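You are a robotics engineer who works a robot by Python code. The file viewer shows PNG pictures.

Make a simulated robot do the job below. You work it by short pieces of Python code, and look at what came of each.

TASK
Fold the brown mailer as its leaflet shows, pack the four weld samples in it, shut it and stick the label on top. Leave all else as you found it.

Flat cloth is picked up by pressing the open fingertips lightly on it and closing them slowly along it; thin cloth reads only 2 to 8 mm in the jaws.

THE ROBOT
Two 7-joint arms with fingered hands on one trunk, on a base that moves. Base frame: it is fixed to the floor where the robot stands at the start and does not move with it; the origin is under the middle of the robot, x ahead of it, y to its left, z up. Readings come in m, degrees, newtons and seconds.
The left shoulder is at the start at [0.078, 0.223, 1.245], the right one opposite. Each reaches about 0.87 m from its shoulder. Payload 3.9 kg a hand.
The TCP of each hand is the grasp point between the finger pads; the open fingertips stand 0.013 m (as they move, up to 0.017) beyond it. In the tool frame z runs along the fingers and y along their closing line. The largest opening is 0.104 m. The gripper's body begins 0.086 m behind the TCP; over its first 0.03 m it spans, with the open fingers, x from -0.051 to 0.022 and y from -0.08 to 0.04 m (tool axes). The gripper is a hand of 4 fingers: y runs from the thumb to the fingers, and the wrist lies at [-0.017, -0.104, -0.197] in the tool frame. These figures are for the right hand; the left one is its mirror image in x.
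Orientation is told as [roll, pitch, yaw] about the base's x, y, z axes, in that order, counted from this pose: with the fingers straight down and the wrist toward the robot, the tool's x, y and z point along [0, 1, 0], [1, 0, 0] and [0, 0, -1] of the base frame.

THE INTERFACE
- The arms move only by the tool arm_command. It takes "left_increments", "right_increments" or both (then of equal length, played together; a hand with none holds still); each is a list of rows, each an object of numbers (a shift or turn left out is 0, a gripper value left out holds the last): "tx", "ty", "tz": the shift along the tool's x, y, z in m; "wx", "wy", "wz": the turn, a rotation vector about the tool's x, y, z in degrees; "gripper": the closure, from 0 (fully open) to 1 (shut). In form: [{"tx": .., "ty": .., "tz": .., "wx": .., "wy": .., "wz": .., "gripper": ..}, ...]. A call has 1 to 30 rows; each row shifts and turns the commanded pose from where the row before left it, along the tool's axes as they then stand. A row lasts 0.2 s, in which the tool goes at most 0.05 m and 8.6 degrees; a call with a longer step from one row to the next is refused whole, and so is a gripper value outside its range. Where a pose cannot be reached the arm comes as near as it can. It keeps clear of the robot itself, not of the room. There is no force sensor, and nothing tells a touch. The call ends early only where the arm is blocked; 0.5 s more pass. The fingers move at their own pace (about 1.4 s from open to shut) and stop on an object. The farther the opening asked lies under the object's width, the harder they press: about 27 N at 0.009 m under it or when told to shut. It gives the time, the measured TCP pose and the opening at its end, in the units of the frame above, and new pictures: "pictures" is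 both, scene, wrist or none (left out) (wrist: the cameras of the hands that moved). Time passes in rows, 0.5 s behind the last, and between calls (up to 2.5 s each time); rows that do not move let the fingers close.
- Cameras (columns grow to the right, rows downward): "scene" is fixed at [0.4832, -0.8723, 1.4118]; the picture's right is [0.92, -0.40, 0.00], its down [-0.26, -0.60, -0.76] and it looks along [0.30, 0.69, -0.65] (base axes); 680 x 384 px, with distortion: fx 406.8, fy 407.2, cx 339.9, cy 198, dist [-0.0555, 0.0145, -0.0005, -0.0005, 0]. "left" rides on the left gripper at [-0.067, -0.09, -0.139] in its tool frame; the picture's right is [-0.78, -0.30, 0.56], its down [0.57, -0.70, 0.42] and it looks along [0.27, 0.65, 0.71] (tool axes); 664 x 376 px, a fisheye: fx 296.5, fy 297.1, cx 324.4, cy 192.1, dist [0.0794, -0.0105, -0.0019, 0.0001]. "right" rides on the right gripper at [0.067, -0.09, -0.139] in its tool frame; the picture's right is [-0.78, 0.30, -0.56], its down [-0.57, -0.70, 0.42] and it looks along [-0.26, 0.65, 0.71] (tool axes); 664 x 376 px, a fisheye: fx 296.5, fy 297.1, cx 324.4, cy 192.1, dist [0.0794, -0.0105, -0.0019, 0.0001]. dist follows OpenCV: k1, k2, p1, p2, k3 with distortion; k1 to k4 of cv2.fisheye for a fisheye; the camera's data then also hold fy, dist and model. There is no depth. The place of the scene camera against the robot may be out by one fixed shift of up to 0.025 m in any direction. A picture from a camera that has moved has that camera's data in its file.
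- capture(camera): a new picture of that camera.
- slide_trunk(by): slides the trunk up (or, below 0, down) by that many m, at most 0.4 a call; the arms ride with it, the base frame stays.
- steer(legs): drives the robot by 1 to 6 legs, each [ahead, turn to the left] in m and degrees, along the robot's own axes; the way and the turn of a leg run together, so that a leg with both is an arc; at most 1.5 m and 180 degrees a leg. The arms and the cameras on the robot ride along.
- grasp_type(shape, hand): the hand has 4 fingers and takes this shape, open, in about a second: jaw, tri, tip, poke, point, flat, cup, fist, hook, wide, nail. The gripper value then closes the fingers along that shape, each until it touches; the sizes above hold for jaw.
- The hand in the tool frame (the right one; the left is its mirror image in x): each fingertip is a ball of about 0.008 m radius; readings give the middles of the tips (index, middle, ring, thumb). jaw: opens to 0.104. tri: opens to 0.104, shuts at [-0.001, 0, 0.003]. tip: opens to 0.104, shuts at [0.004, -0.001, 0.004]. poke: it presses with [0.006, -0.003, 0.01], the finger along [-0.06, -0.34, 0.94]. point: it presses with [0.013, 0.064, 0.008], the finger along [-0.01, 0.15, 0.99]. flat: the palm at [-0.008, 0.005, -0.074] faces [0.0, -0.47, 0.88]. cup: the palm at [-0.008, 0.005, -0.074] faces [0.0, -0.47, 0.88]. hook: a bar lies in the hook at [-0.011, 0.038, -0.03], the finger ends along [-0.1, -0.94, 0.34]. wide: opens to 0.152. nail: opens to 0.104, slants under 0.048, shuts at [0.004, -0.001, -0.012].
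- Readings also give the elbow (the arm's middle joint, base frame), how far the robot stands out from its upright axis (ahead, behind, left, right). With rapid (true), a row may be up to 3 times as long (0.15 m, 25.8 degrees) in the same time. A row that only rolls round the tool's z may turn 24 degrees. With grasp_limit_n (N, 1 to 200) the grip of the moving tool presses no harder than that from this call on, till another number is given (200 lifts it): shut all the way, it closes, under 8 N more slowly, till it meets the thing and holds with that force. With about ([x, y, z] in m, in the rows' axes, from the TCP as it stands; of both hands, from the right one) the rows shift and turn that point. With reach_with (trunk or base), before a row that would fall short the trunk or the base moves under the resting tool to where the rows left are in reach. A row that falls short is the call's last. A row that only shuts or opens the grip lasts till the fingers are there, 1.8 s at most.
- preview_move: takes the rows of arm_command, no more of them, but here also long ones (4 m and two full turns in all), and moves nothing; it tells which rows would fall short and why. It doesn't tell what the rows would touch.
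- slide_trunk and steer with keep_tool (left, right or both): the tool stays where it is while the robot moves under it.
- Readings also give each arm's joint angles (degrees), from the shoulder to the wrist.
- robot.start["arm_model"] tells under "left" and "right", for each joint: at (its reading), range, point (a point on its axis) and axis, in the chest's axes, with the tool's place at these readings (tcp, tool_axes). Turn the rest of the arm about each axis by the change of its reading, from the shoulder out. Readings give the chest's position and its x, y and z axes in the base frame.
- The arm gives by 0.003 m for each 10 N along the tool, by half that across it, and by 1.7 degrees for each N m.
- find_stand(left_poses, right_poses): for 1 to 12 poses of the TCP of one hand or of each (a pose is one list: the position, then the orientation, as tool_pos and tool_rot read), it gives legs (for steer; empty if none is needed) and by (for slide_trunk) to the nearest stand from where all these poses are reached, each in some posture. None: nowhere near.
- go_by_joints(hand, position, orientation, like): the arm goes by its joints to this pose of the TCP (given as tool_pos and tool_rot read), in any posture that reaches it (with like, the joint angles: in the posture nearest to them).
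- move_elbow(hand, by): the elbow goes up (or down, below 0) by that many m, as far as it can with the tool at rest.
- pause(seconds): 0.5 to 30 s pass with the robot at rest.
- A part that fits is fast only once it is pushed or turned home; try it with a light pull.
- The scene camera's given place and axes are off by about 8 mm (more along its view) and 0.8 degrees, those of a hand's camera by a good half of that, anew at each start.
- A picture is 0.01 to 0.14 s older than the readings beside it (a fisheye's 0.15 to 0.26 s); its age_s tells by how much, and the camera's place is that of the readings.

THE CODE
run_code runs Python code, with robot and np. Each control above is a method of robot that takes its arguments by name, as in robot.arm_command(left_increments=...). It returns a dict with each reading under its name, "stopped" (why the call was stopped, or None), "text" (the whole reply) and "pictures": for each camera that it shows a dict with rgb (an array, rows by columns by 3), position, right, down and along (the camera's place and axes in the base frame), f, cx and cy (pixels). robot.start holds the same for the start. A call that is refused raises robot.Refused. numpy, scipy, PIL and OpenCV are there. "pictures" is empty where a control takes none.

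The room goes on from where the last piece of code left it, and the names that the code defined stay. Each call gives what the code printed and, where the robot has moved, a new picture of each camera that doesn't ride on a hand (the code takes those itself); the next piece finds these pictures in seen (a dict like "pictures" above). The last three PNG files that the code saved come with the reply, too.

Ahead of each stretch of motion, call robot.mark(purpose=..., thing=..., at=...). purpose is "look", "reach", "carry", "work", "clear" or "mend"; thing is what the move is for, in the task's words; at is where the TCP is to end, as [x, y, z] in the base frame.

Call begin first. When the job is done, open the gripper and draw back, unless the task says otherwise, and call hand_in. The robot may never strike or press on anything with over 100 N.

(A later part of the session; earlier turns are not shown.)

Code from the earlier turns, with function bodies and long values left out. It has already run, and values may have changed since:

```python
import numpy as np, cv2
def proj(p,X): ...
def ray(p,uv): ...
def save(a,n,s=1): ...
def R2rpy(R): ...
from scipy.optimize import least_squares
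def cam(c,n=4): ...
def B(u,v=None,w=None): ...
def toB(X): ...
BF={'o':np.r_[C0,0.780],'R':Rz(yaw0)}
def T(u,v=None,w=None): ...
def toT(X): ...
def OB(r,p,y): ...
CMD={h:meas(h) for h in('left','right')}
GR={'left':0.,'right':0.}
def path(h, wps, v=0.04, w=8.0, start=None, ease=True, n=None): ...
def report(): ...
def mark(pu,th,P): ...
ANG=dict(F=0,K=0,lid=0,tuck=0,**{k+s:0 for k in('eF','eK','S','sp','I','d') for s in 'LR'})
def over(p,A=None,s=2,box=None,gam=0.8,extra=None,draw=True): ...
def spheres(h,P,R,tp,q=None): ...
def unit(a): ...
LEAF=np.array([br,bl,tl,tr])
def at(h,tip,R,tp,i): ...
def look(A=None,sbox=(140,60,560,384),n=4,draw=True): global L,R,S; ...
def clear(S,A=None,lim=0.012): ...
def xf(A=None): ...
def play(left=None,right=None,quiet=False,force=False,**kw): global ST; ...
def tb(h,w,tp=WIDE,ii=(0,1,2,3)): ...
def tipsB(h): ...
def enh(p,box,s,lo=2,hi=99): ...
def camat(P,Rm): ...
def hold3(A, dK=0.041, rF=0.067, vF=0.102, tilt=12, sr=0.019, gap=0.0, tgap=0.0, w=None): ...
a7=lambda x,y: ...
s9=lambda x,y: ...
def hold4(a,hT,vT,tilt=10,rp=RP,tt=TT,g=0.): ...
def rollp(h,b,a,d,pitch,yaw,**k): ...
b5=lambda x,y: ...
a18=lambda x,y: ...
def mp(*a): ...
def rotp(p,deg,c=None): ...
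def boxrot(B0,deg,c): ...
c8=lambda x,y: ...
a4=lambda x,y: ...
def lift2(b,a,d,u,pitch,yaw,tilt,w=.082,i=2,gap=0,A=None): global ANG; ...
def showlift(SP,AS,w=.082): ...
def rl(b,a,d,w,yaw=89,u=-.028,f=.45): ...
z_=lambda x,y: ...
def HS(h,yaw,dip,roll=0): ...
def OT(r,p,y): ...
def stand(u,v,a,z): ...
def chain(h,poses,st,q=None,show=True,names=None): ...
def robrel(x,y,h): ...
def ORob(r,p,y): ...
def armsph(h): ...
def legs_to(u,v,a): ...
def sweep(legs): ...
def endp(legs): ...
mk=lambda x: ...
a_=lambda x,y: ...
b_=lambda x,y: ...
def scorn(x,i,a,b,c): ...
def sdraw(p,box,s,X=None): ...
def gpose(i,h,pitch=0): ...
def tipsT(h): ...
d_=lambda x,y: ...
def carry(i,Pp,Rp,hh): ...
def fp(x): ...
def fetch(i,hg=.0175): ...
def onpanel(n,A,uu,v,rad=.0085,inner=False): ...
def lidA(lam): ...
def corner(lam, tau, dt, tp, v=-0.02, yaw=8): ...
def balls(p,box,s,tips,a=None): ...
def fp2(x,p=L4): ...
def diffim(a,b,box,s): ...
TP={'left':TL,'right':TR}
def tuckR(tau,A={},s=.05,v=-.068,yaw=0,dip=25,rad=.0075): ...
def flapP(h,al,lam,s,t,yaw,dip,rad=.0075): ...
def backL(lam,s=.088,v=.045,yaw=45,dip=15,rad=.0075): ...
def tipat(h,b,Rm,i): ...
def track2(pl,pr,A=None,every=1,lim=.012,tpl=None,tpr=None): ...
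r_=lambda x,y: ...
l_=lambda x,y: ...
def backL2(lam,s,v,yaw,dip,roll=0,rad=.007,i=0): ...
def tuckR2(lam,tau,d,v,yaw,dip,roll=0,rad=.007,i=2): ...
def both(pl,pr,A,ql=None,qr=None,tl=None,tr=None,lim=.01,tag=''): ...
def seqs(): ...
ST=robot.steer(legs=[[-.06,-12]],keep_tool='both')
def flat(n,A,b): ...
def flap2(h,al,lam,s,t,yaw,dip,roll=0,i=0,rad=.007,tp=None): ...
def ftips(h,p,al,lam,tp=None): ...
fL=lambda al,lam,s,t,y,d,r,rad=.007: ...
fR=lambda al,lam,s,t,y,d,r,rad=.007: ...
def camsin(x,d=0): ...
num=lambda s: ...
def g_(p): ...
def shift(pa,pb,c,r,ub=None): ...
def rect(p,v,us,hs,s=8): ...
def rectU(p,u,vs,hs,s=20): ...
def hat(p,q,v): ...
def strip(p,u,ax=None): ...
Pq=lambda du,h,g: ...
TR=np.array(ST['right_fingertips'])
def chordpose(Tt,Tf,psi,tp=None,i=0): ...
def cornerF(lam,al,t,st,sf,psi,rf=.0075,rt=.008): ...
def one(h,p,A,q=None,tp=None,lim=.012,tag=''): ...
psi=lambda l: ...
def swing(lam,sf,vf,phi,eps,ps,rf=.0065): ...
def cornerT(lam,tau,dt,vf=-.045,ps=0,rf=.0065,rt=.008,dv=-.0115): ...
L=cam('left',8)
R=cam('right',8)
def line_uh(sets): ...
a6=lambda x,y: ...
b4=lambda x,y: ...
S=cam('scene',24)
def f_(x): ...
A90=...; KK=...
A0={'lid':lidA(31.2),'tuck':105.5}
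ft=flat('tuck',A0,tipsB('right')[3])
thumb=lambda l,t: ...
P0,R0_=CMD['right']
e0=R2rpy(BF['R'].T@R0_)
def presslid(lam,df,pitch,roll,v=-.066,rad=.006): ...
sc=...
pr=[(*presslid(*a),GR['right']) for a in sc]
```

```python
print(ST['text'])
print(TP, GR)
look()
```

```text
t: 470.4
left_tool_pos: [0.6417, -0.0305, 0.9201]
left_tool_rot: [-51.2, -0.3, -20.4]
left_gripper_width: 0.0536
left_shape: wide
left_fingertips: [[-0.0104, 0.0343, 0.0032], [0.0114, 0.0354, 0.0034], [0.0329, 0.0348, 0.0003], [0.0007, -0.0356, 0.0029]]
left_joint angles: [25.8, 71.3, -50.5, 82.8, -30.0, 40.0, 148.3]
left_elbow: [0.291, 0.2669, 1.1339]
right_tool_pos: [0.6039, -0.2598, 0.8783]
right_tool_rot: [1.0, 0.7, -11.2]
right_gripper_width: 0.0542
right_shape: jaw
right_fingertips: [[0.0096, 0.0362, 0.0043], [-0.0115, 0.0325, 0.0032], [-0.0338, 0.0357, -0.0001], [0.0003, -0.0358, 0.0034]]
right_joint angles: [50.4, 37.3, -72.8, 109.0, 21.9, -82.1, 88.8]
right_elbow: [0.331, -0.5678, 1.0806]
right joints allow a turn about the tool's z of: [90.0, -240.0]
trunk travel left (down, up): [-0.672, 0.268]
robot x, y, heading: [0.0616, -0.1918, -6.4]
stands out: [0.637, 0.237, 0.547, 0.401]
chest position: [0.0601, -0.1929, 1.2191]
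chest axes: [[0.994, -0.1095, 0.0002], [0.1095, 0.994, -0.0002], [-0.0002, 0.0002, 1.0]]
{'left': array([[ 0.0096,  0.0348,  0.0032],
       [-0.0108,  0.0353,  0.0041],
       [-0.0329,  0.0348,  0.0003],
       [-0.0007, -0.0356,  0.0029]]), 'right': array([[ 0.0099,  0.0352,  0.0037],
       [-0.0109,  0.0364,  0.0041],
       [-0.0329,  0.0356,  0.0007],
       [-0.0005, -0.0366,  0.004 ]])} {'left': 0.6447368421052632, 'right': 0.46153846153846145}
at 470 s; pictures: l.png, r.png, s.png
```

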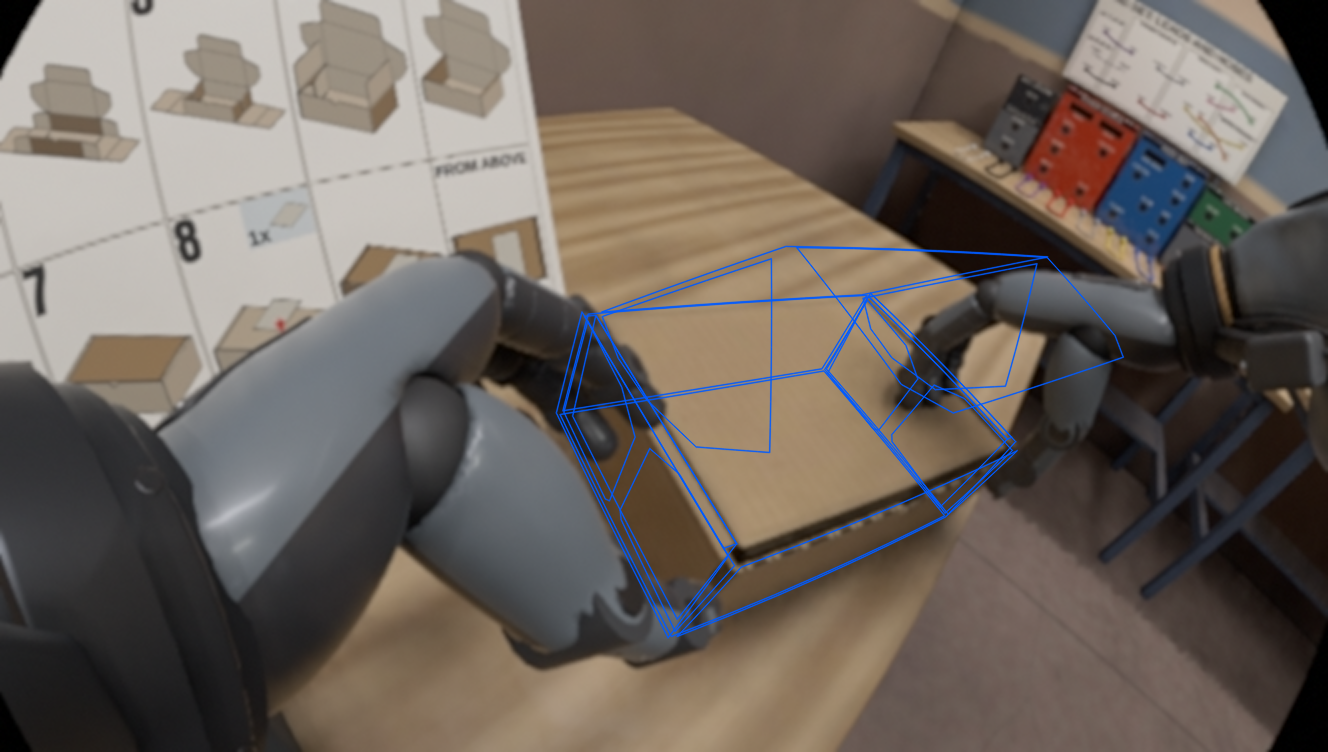

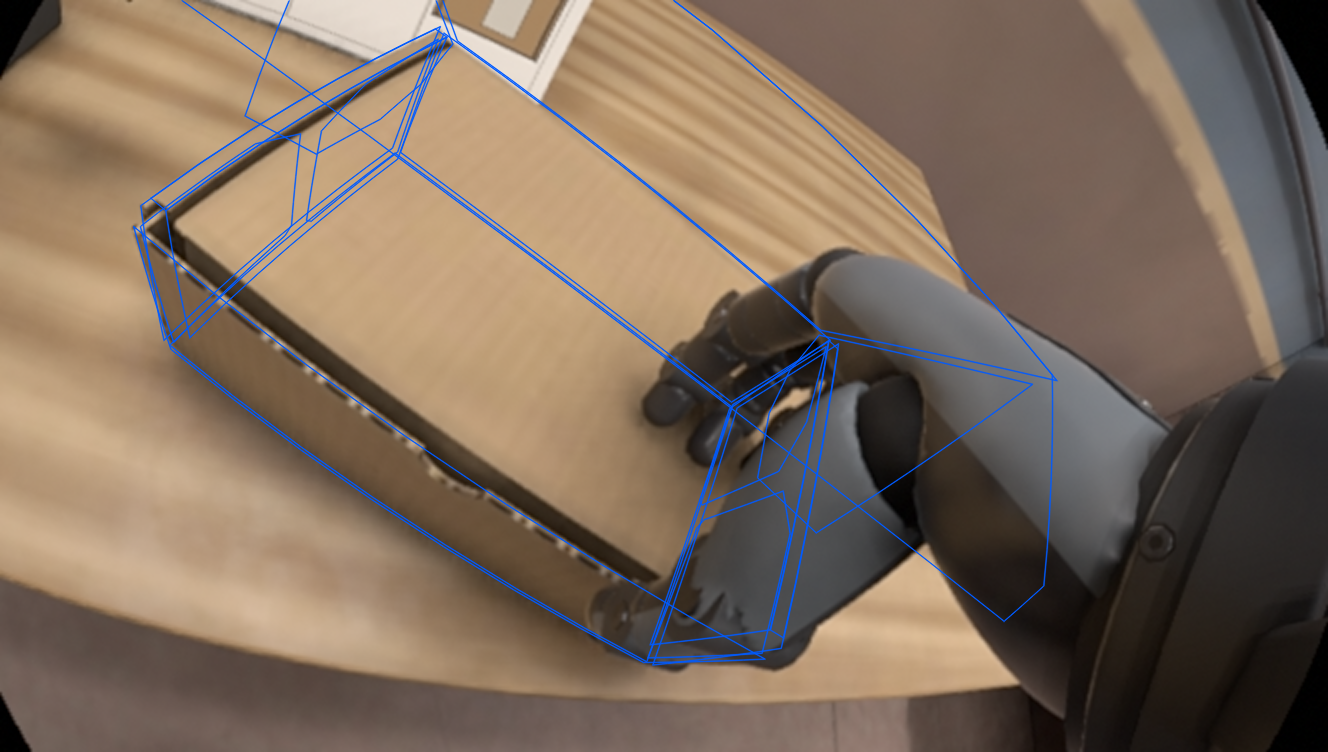

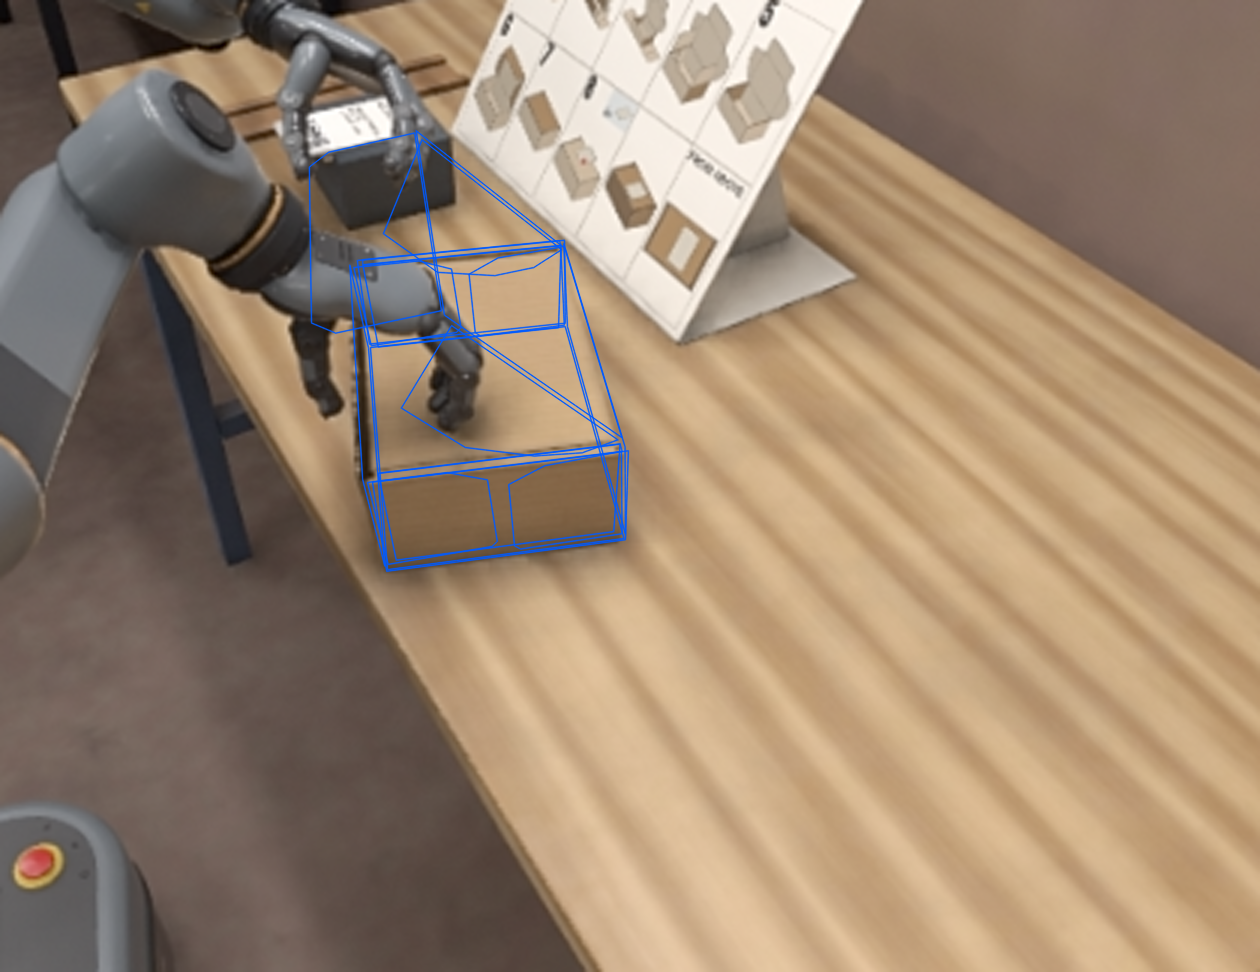

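```python
print(ANG)
ANG.update({'lid':lidA(0),'dL':90,'dR':90,'tuck':88})
save(over(L,None,4,(260,130,530,330)),'l.png');save(over(R,None,3,(50,0,440,345)),'r.png');save(over(S,None,8,(240,125,370,260)),'s.png')
report();print(tipsB('right'))
```

```text
{'F': 86.5, 'K': 91.5, 'lid': 42.10654530884015, 'tuck': 54.4775254564764, 'eFL': 90, 'eFR': 90, 'eKL': 90, 'eKR': 90, 'SL': 91, 'SR': 90, 'spL': 89, 'spR': 88, 'IL': 90, 'IR': 92.5, 'dL': 96.97118964363779, 'dR': 100.46817236738904, 'tilt': 0, 'H': 0, 'roll': 0}
left B [-0.0783  0.1764  0.1401] err mm [-0.9 -0.7  0.3] deg 0.4 w 0.0536 q [25.8, 71.3, -50.5, 82.8, -30.0, 40.0, 148.3]
right B [-0.067  -0.0557  0.0983] err mm [0.2 0.1 0.4] deg 0.3 w 0.0542 q [50.4, 37.3, -72.8, 109.0, 21.9, -82.1, 88.8]
[[-0.031  -0.0454  0.0937]
 [-0.0343 -0.0666  0.0945]
 [-0.0307 -0.0889  0.0974]
 [-0.1028 -0.0559  0.0953]]
at 470 s; pictures: l.png, r.png, s.png
```

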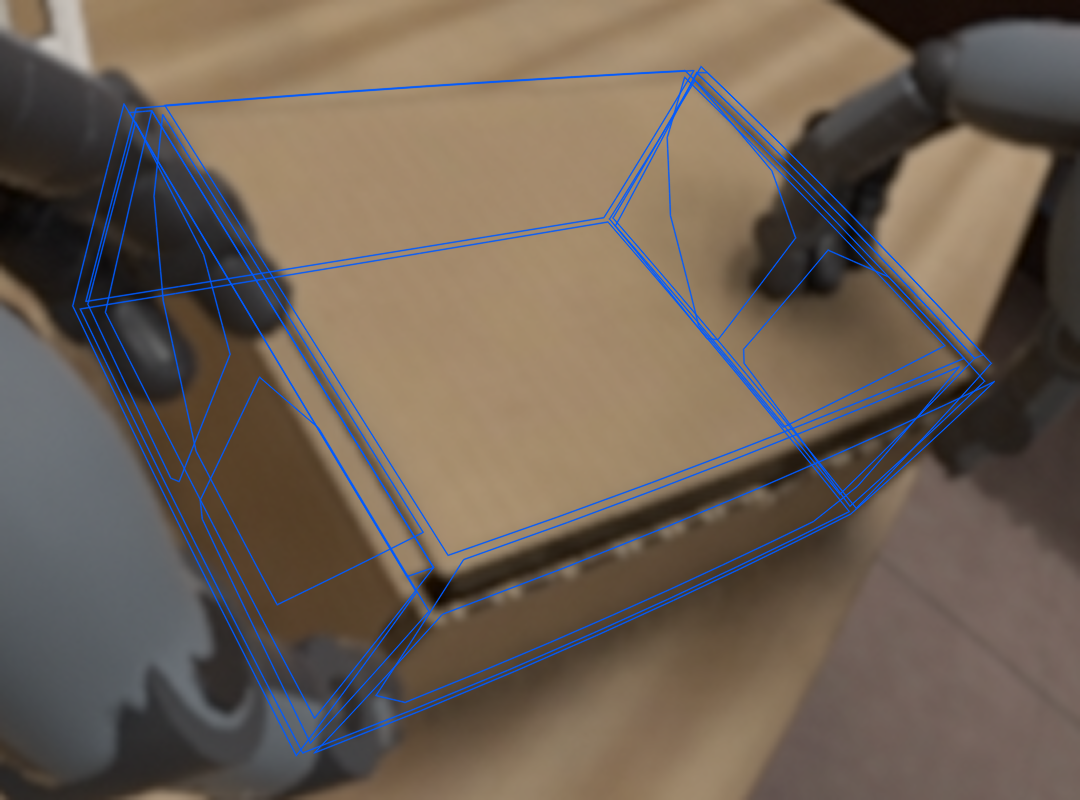

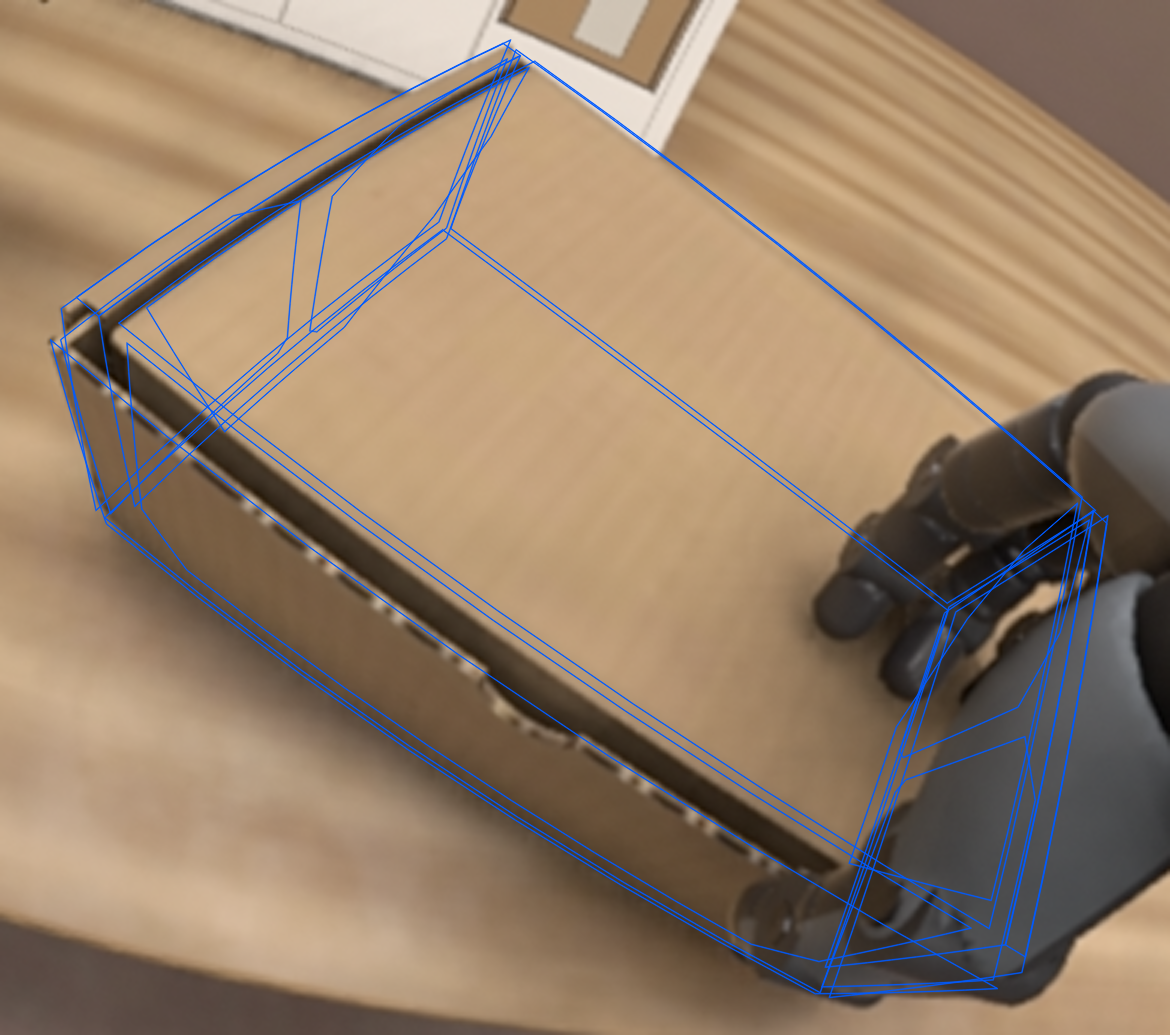

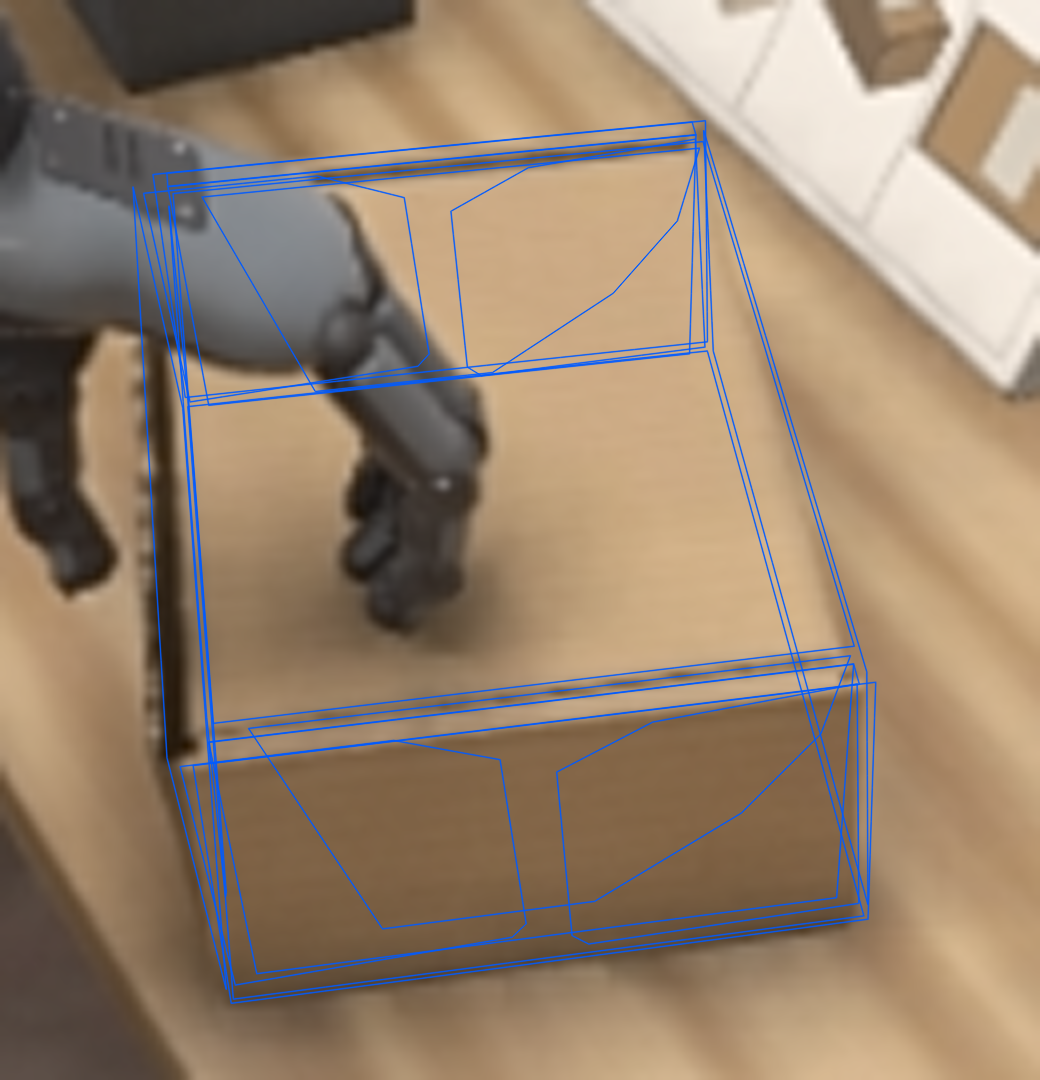

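```python
P0,R0=CMD['right']
Pd=P0+np.array([0,0,-.0035])
mark('work','press the lid of the mailer home',Pd)
play(right=[(P0+np.array([0,0,-.0018]),R0,GR['right']),(Pd,R0,GR['right'])])
print(tipsB('right'))
look()
save(over(L,None,4,(260,130,530,330),draw=False),'l.png');save(over(R,None,3,(50,0,440,345),draw=False),'r.png');save(over(S,None,8,(240,125,370,260),draw=False),'s.png')
```

```text
left B [-0.0783  0.1762  0.1402] err mm [-0.9 -0.9  0.4] deg 0.5 w 0.0536 q [25.8, 71.3, -50.5, 82.8, -30.0, 40.0, 148.3]
right B [-0.0662 -0.0564  0.0963] err mm [ 1.  -0.6  1.9] deg 0.4 w 0.0552 q [50.2, 37.1, -73.0, 108.7, 21.5, -82.0, 89.0]
[[-0.0302 -0.0462  0.0918]
 [-0.0309 -0.0665  0.0921]
 [-0.03   -0.0897  0.0954]
 [-0.102  -0.0566  0.0933]]
at 471 s; pictures: scene, l.png, r.png, s.png
```

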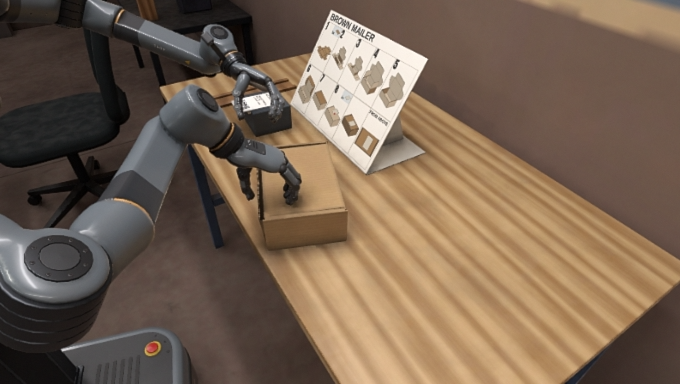

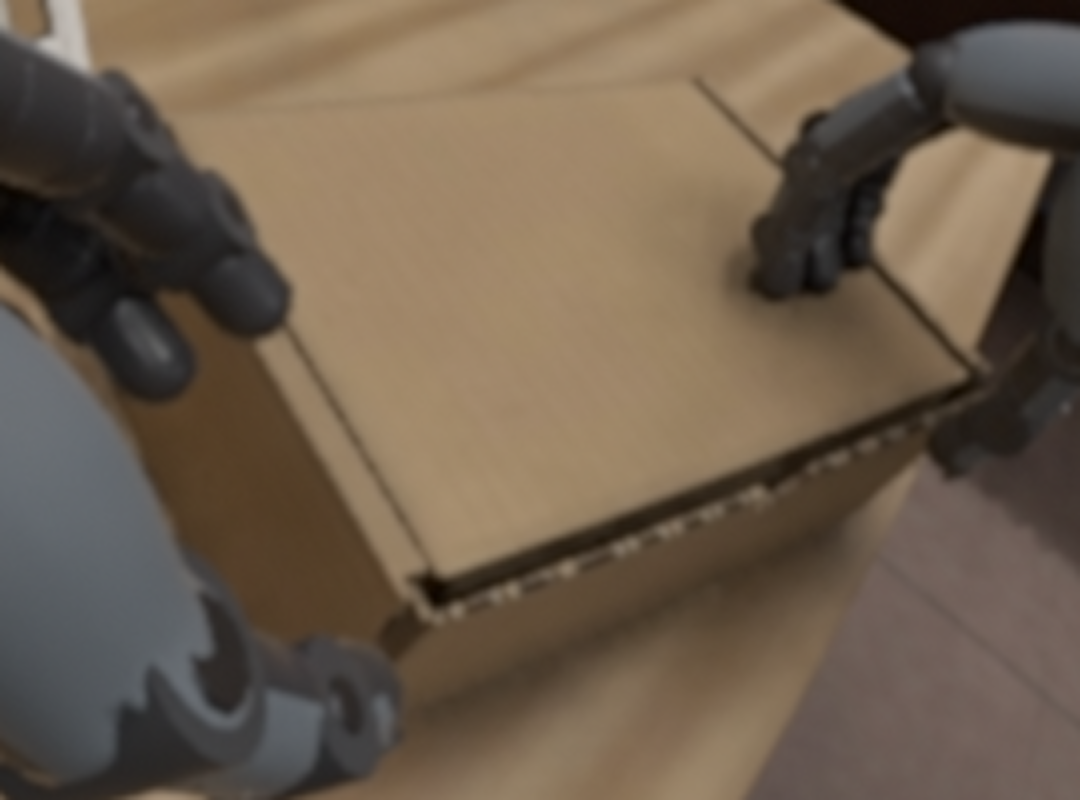

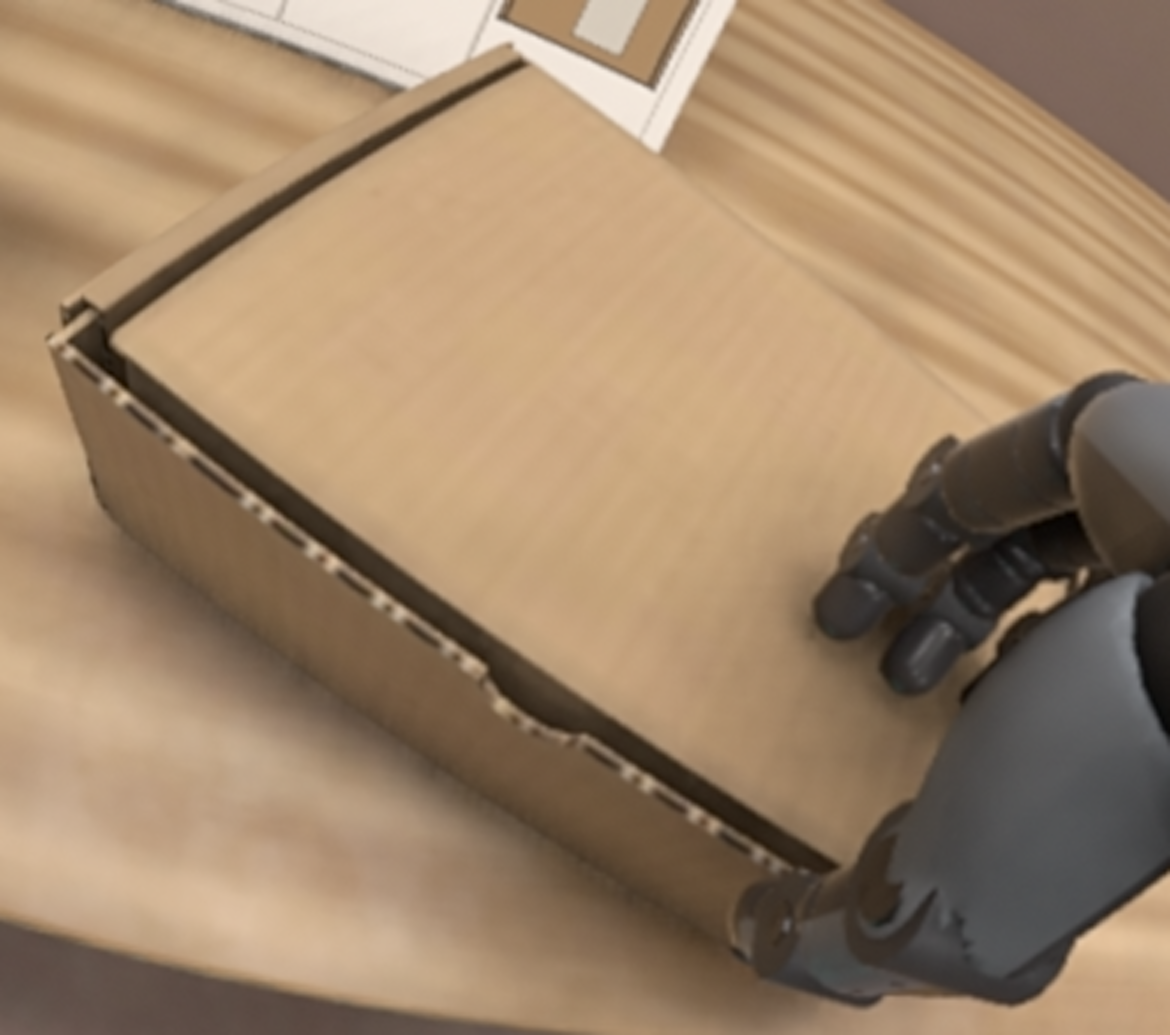

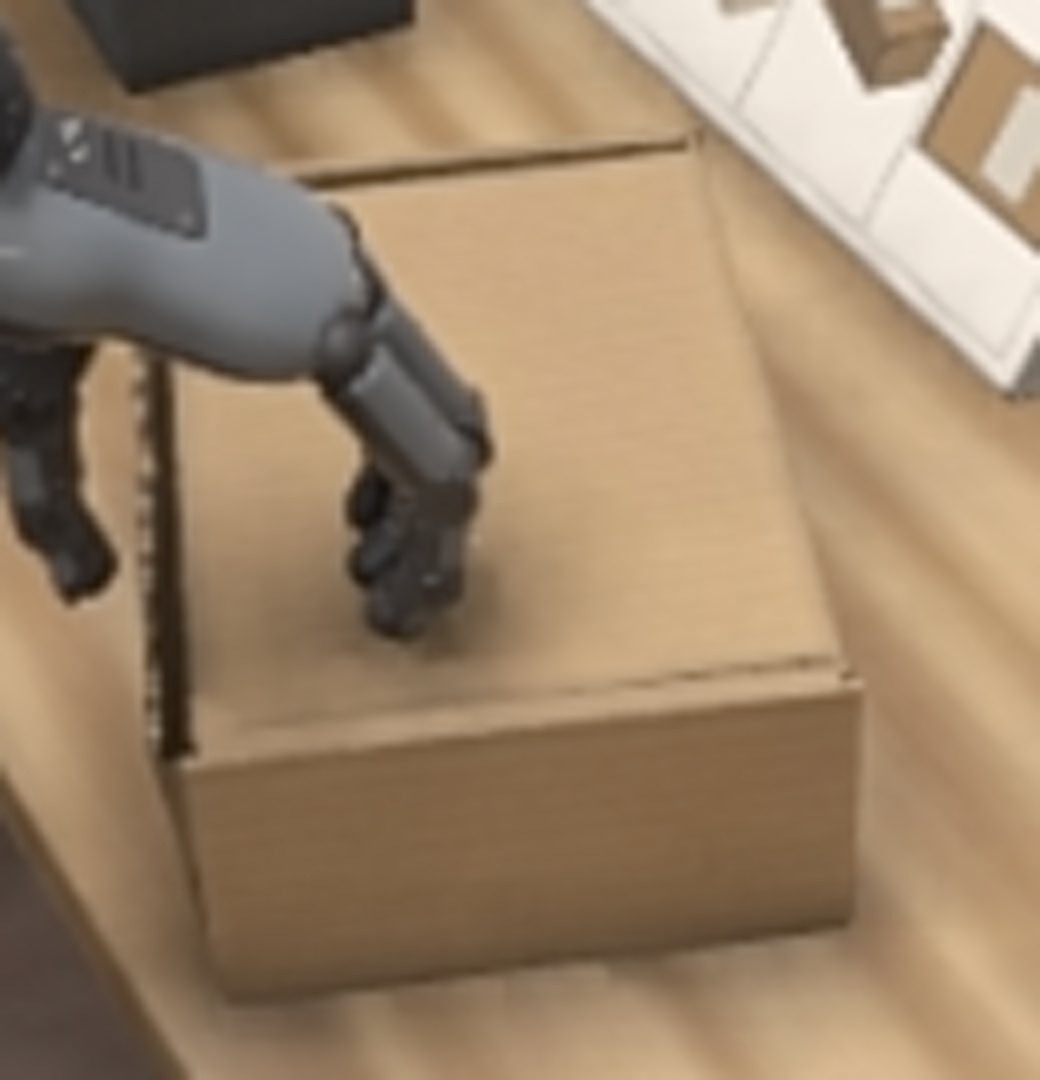

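```python
P0,R0=CMD['right']
Pu=P0+np.array([0,0,.04])
mark('clear','lid of the mailer',Pu)
play(right=path('right',[(Pu,R0,None)],v=.012))
print(tipsB('right'))
look()
save(over(L,None,4,(260,130,530,330),draw=True),'l.png');save(over(R,None,3,(50,0,440,345),draw=False),'r.png');save(over(S,None,8,(240,125,370,260),draw=False),'s.png')
```

```text
left B [-0.0761  0.1762  0.1411] err mm [ 1.3 -1.   1.3] deg 0.4 w 0.0536 q [25.8, 71.4, -50.4, 82.8, -30.0, 40.0, 148.3]
right B [-0.0657 -0.0552  0.1336] err mm [ 1.4  0.6 -0.8] deg 0.3 w 0.0553 q [53.0, 38.5, -70.2, 112.2, 25.8, -85.7, 87.9]
[[-0.0297 -0.0451  0.129 ]
 [-0.0291 -0.0658  0.129 ]
 [-0.0296 -0.0885  0.1326]
 [-0.1016 -0.0553  0.1307]]
at 472 s; pictures: scene, l.png, r.png, s.png
```

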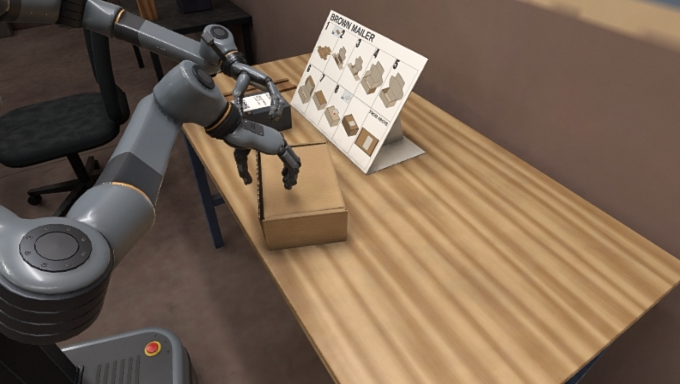

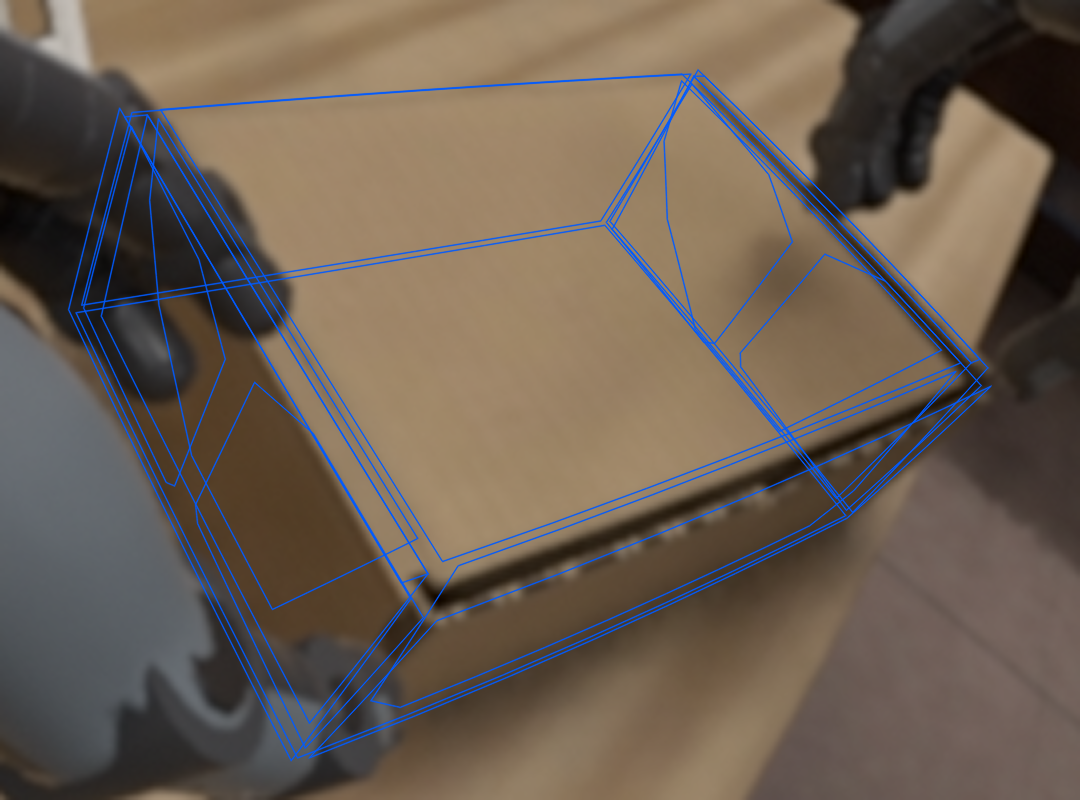

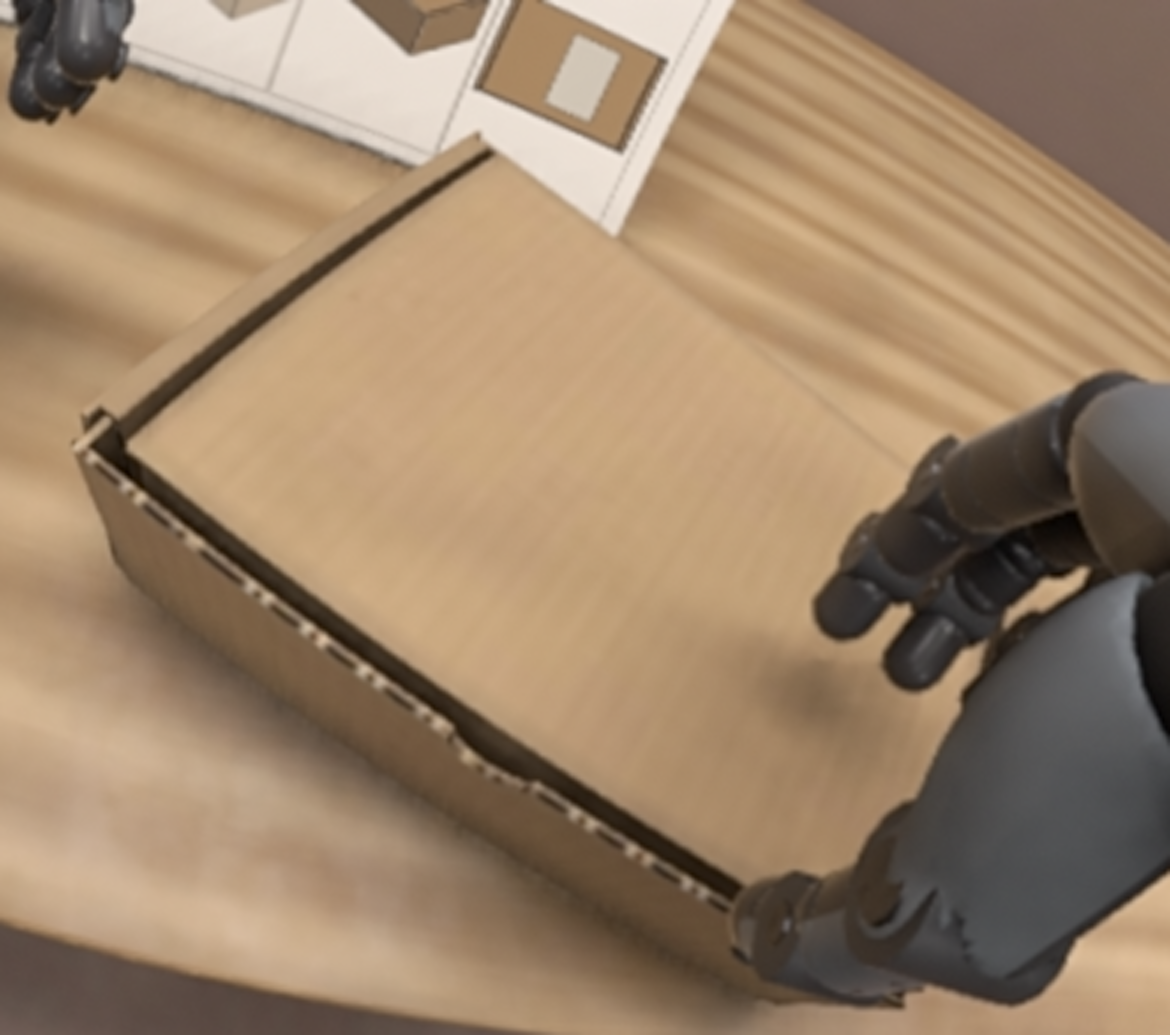

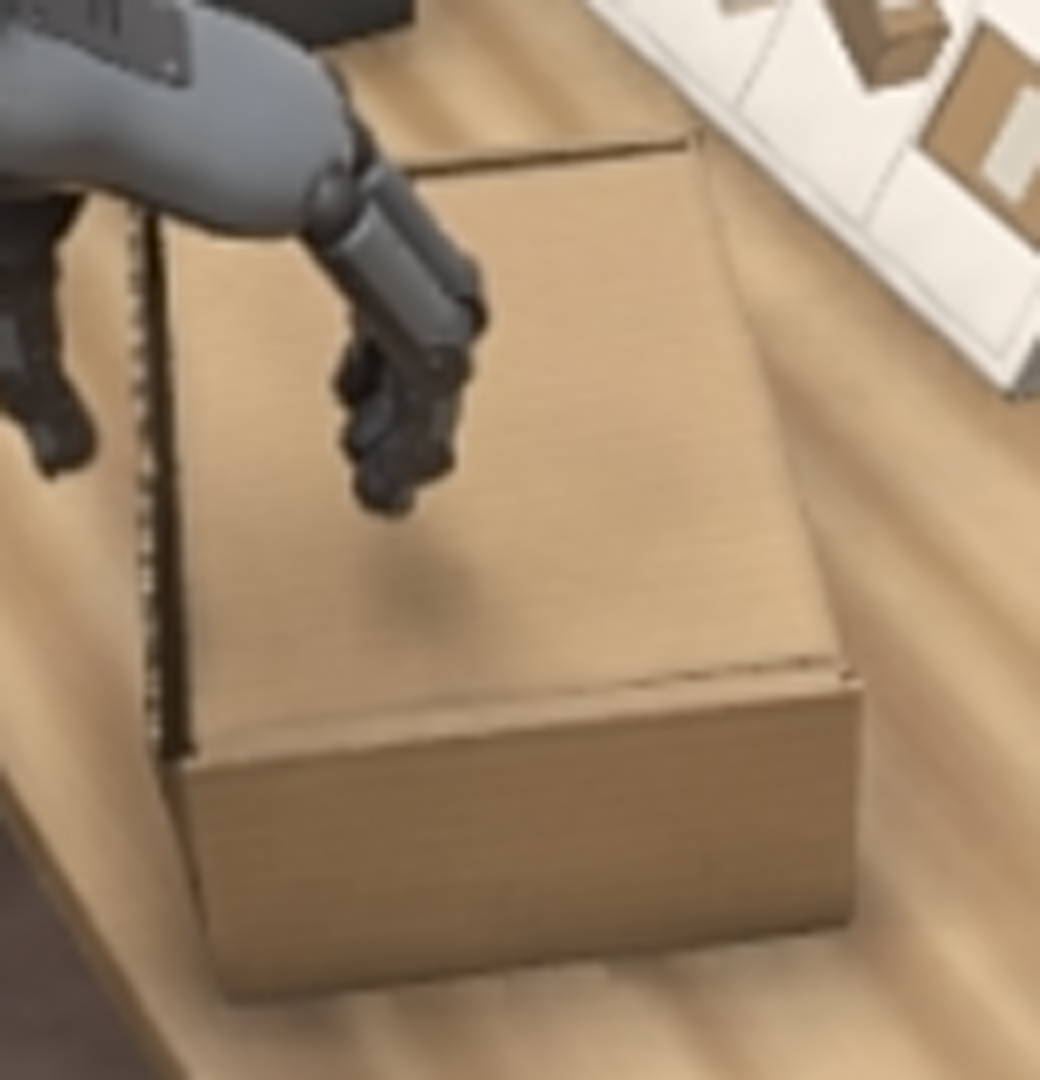

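```python
print(np.round([toT(x) for x in LEAF],3))
def leafrect(p,vs,hs,s=6):
    k=np.hypot(1,.585)
    V,H=np.meshgrid(np.arange(vs[0],vs[1],-.001/s),np.arange(hs[0],hs[1],-.001/s/k))
    X=T(np.c_[(.137+.585*H).ravel(),V.ravel(),H.ravel()]);q=proj(p,X).reshape(*V.shape,2).astype(np.float32)
    a=cv2.remap(p['rgb'].astype(np.float32),q[...,0],q[...,1],cv2.INTER_CUBIC);l,h_=np.percentile(a.mean(2),[1,97]);return np.ascontiguousarray(np.clip((a-l)/(h_-l)*255,0,255).astype(np.uint8))
L8=cam('left',8);R8=cam('right',8);S8=cam('scene',8)
save(leafrect(L8,(.50,.21),(.15,-.005),5),'l.png');save(leafrect(R8,(.50,.21),(.15,-.005),5),'r.png');save(leafrect(S8,(.50,.21),(.15,-.005),5),'s.png')
```

```text
[[0.137 0.226 0.003]
 [0.14  0.637 0.003]
 [0.289 0.639 0.261]
 [0.289 0.225 0.26 ]]
at 472 s; pictures: l.png, r.png, s.png
```

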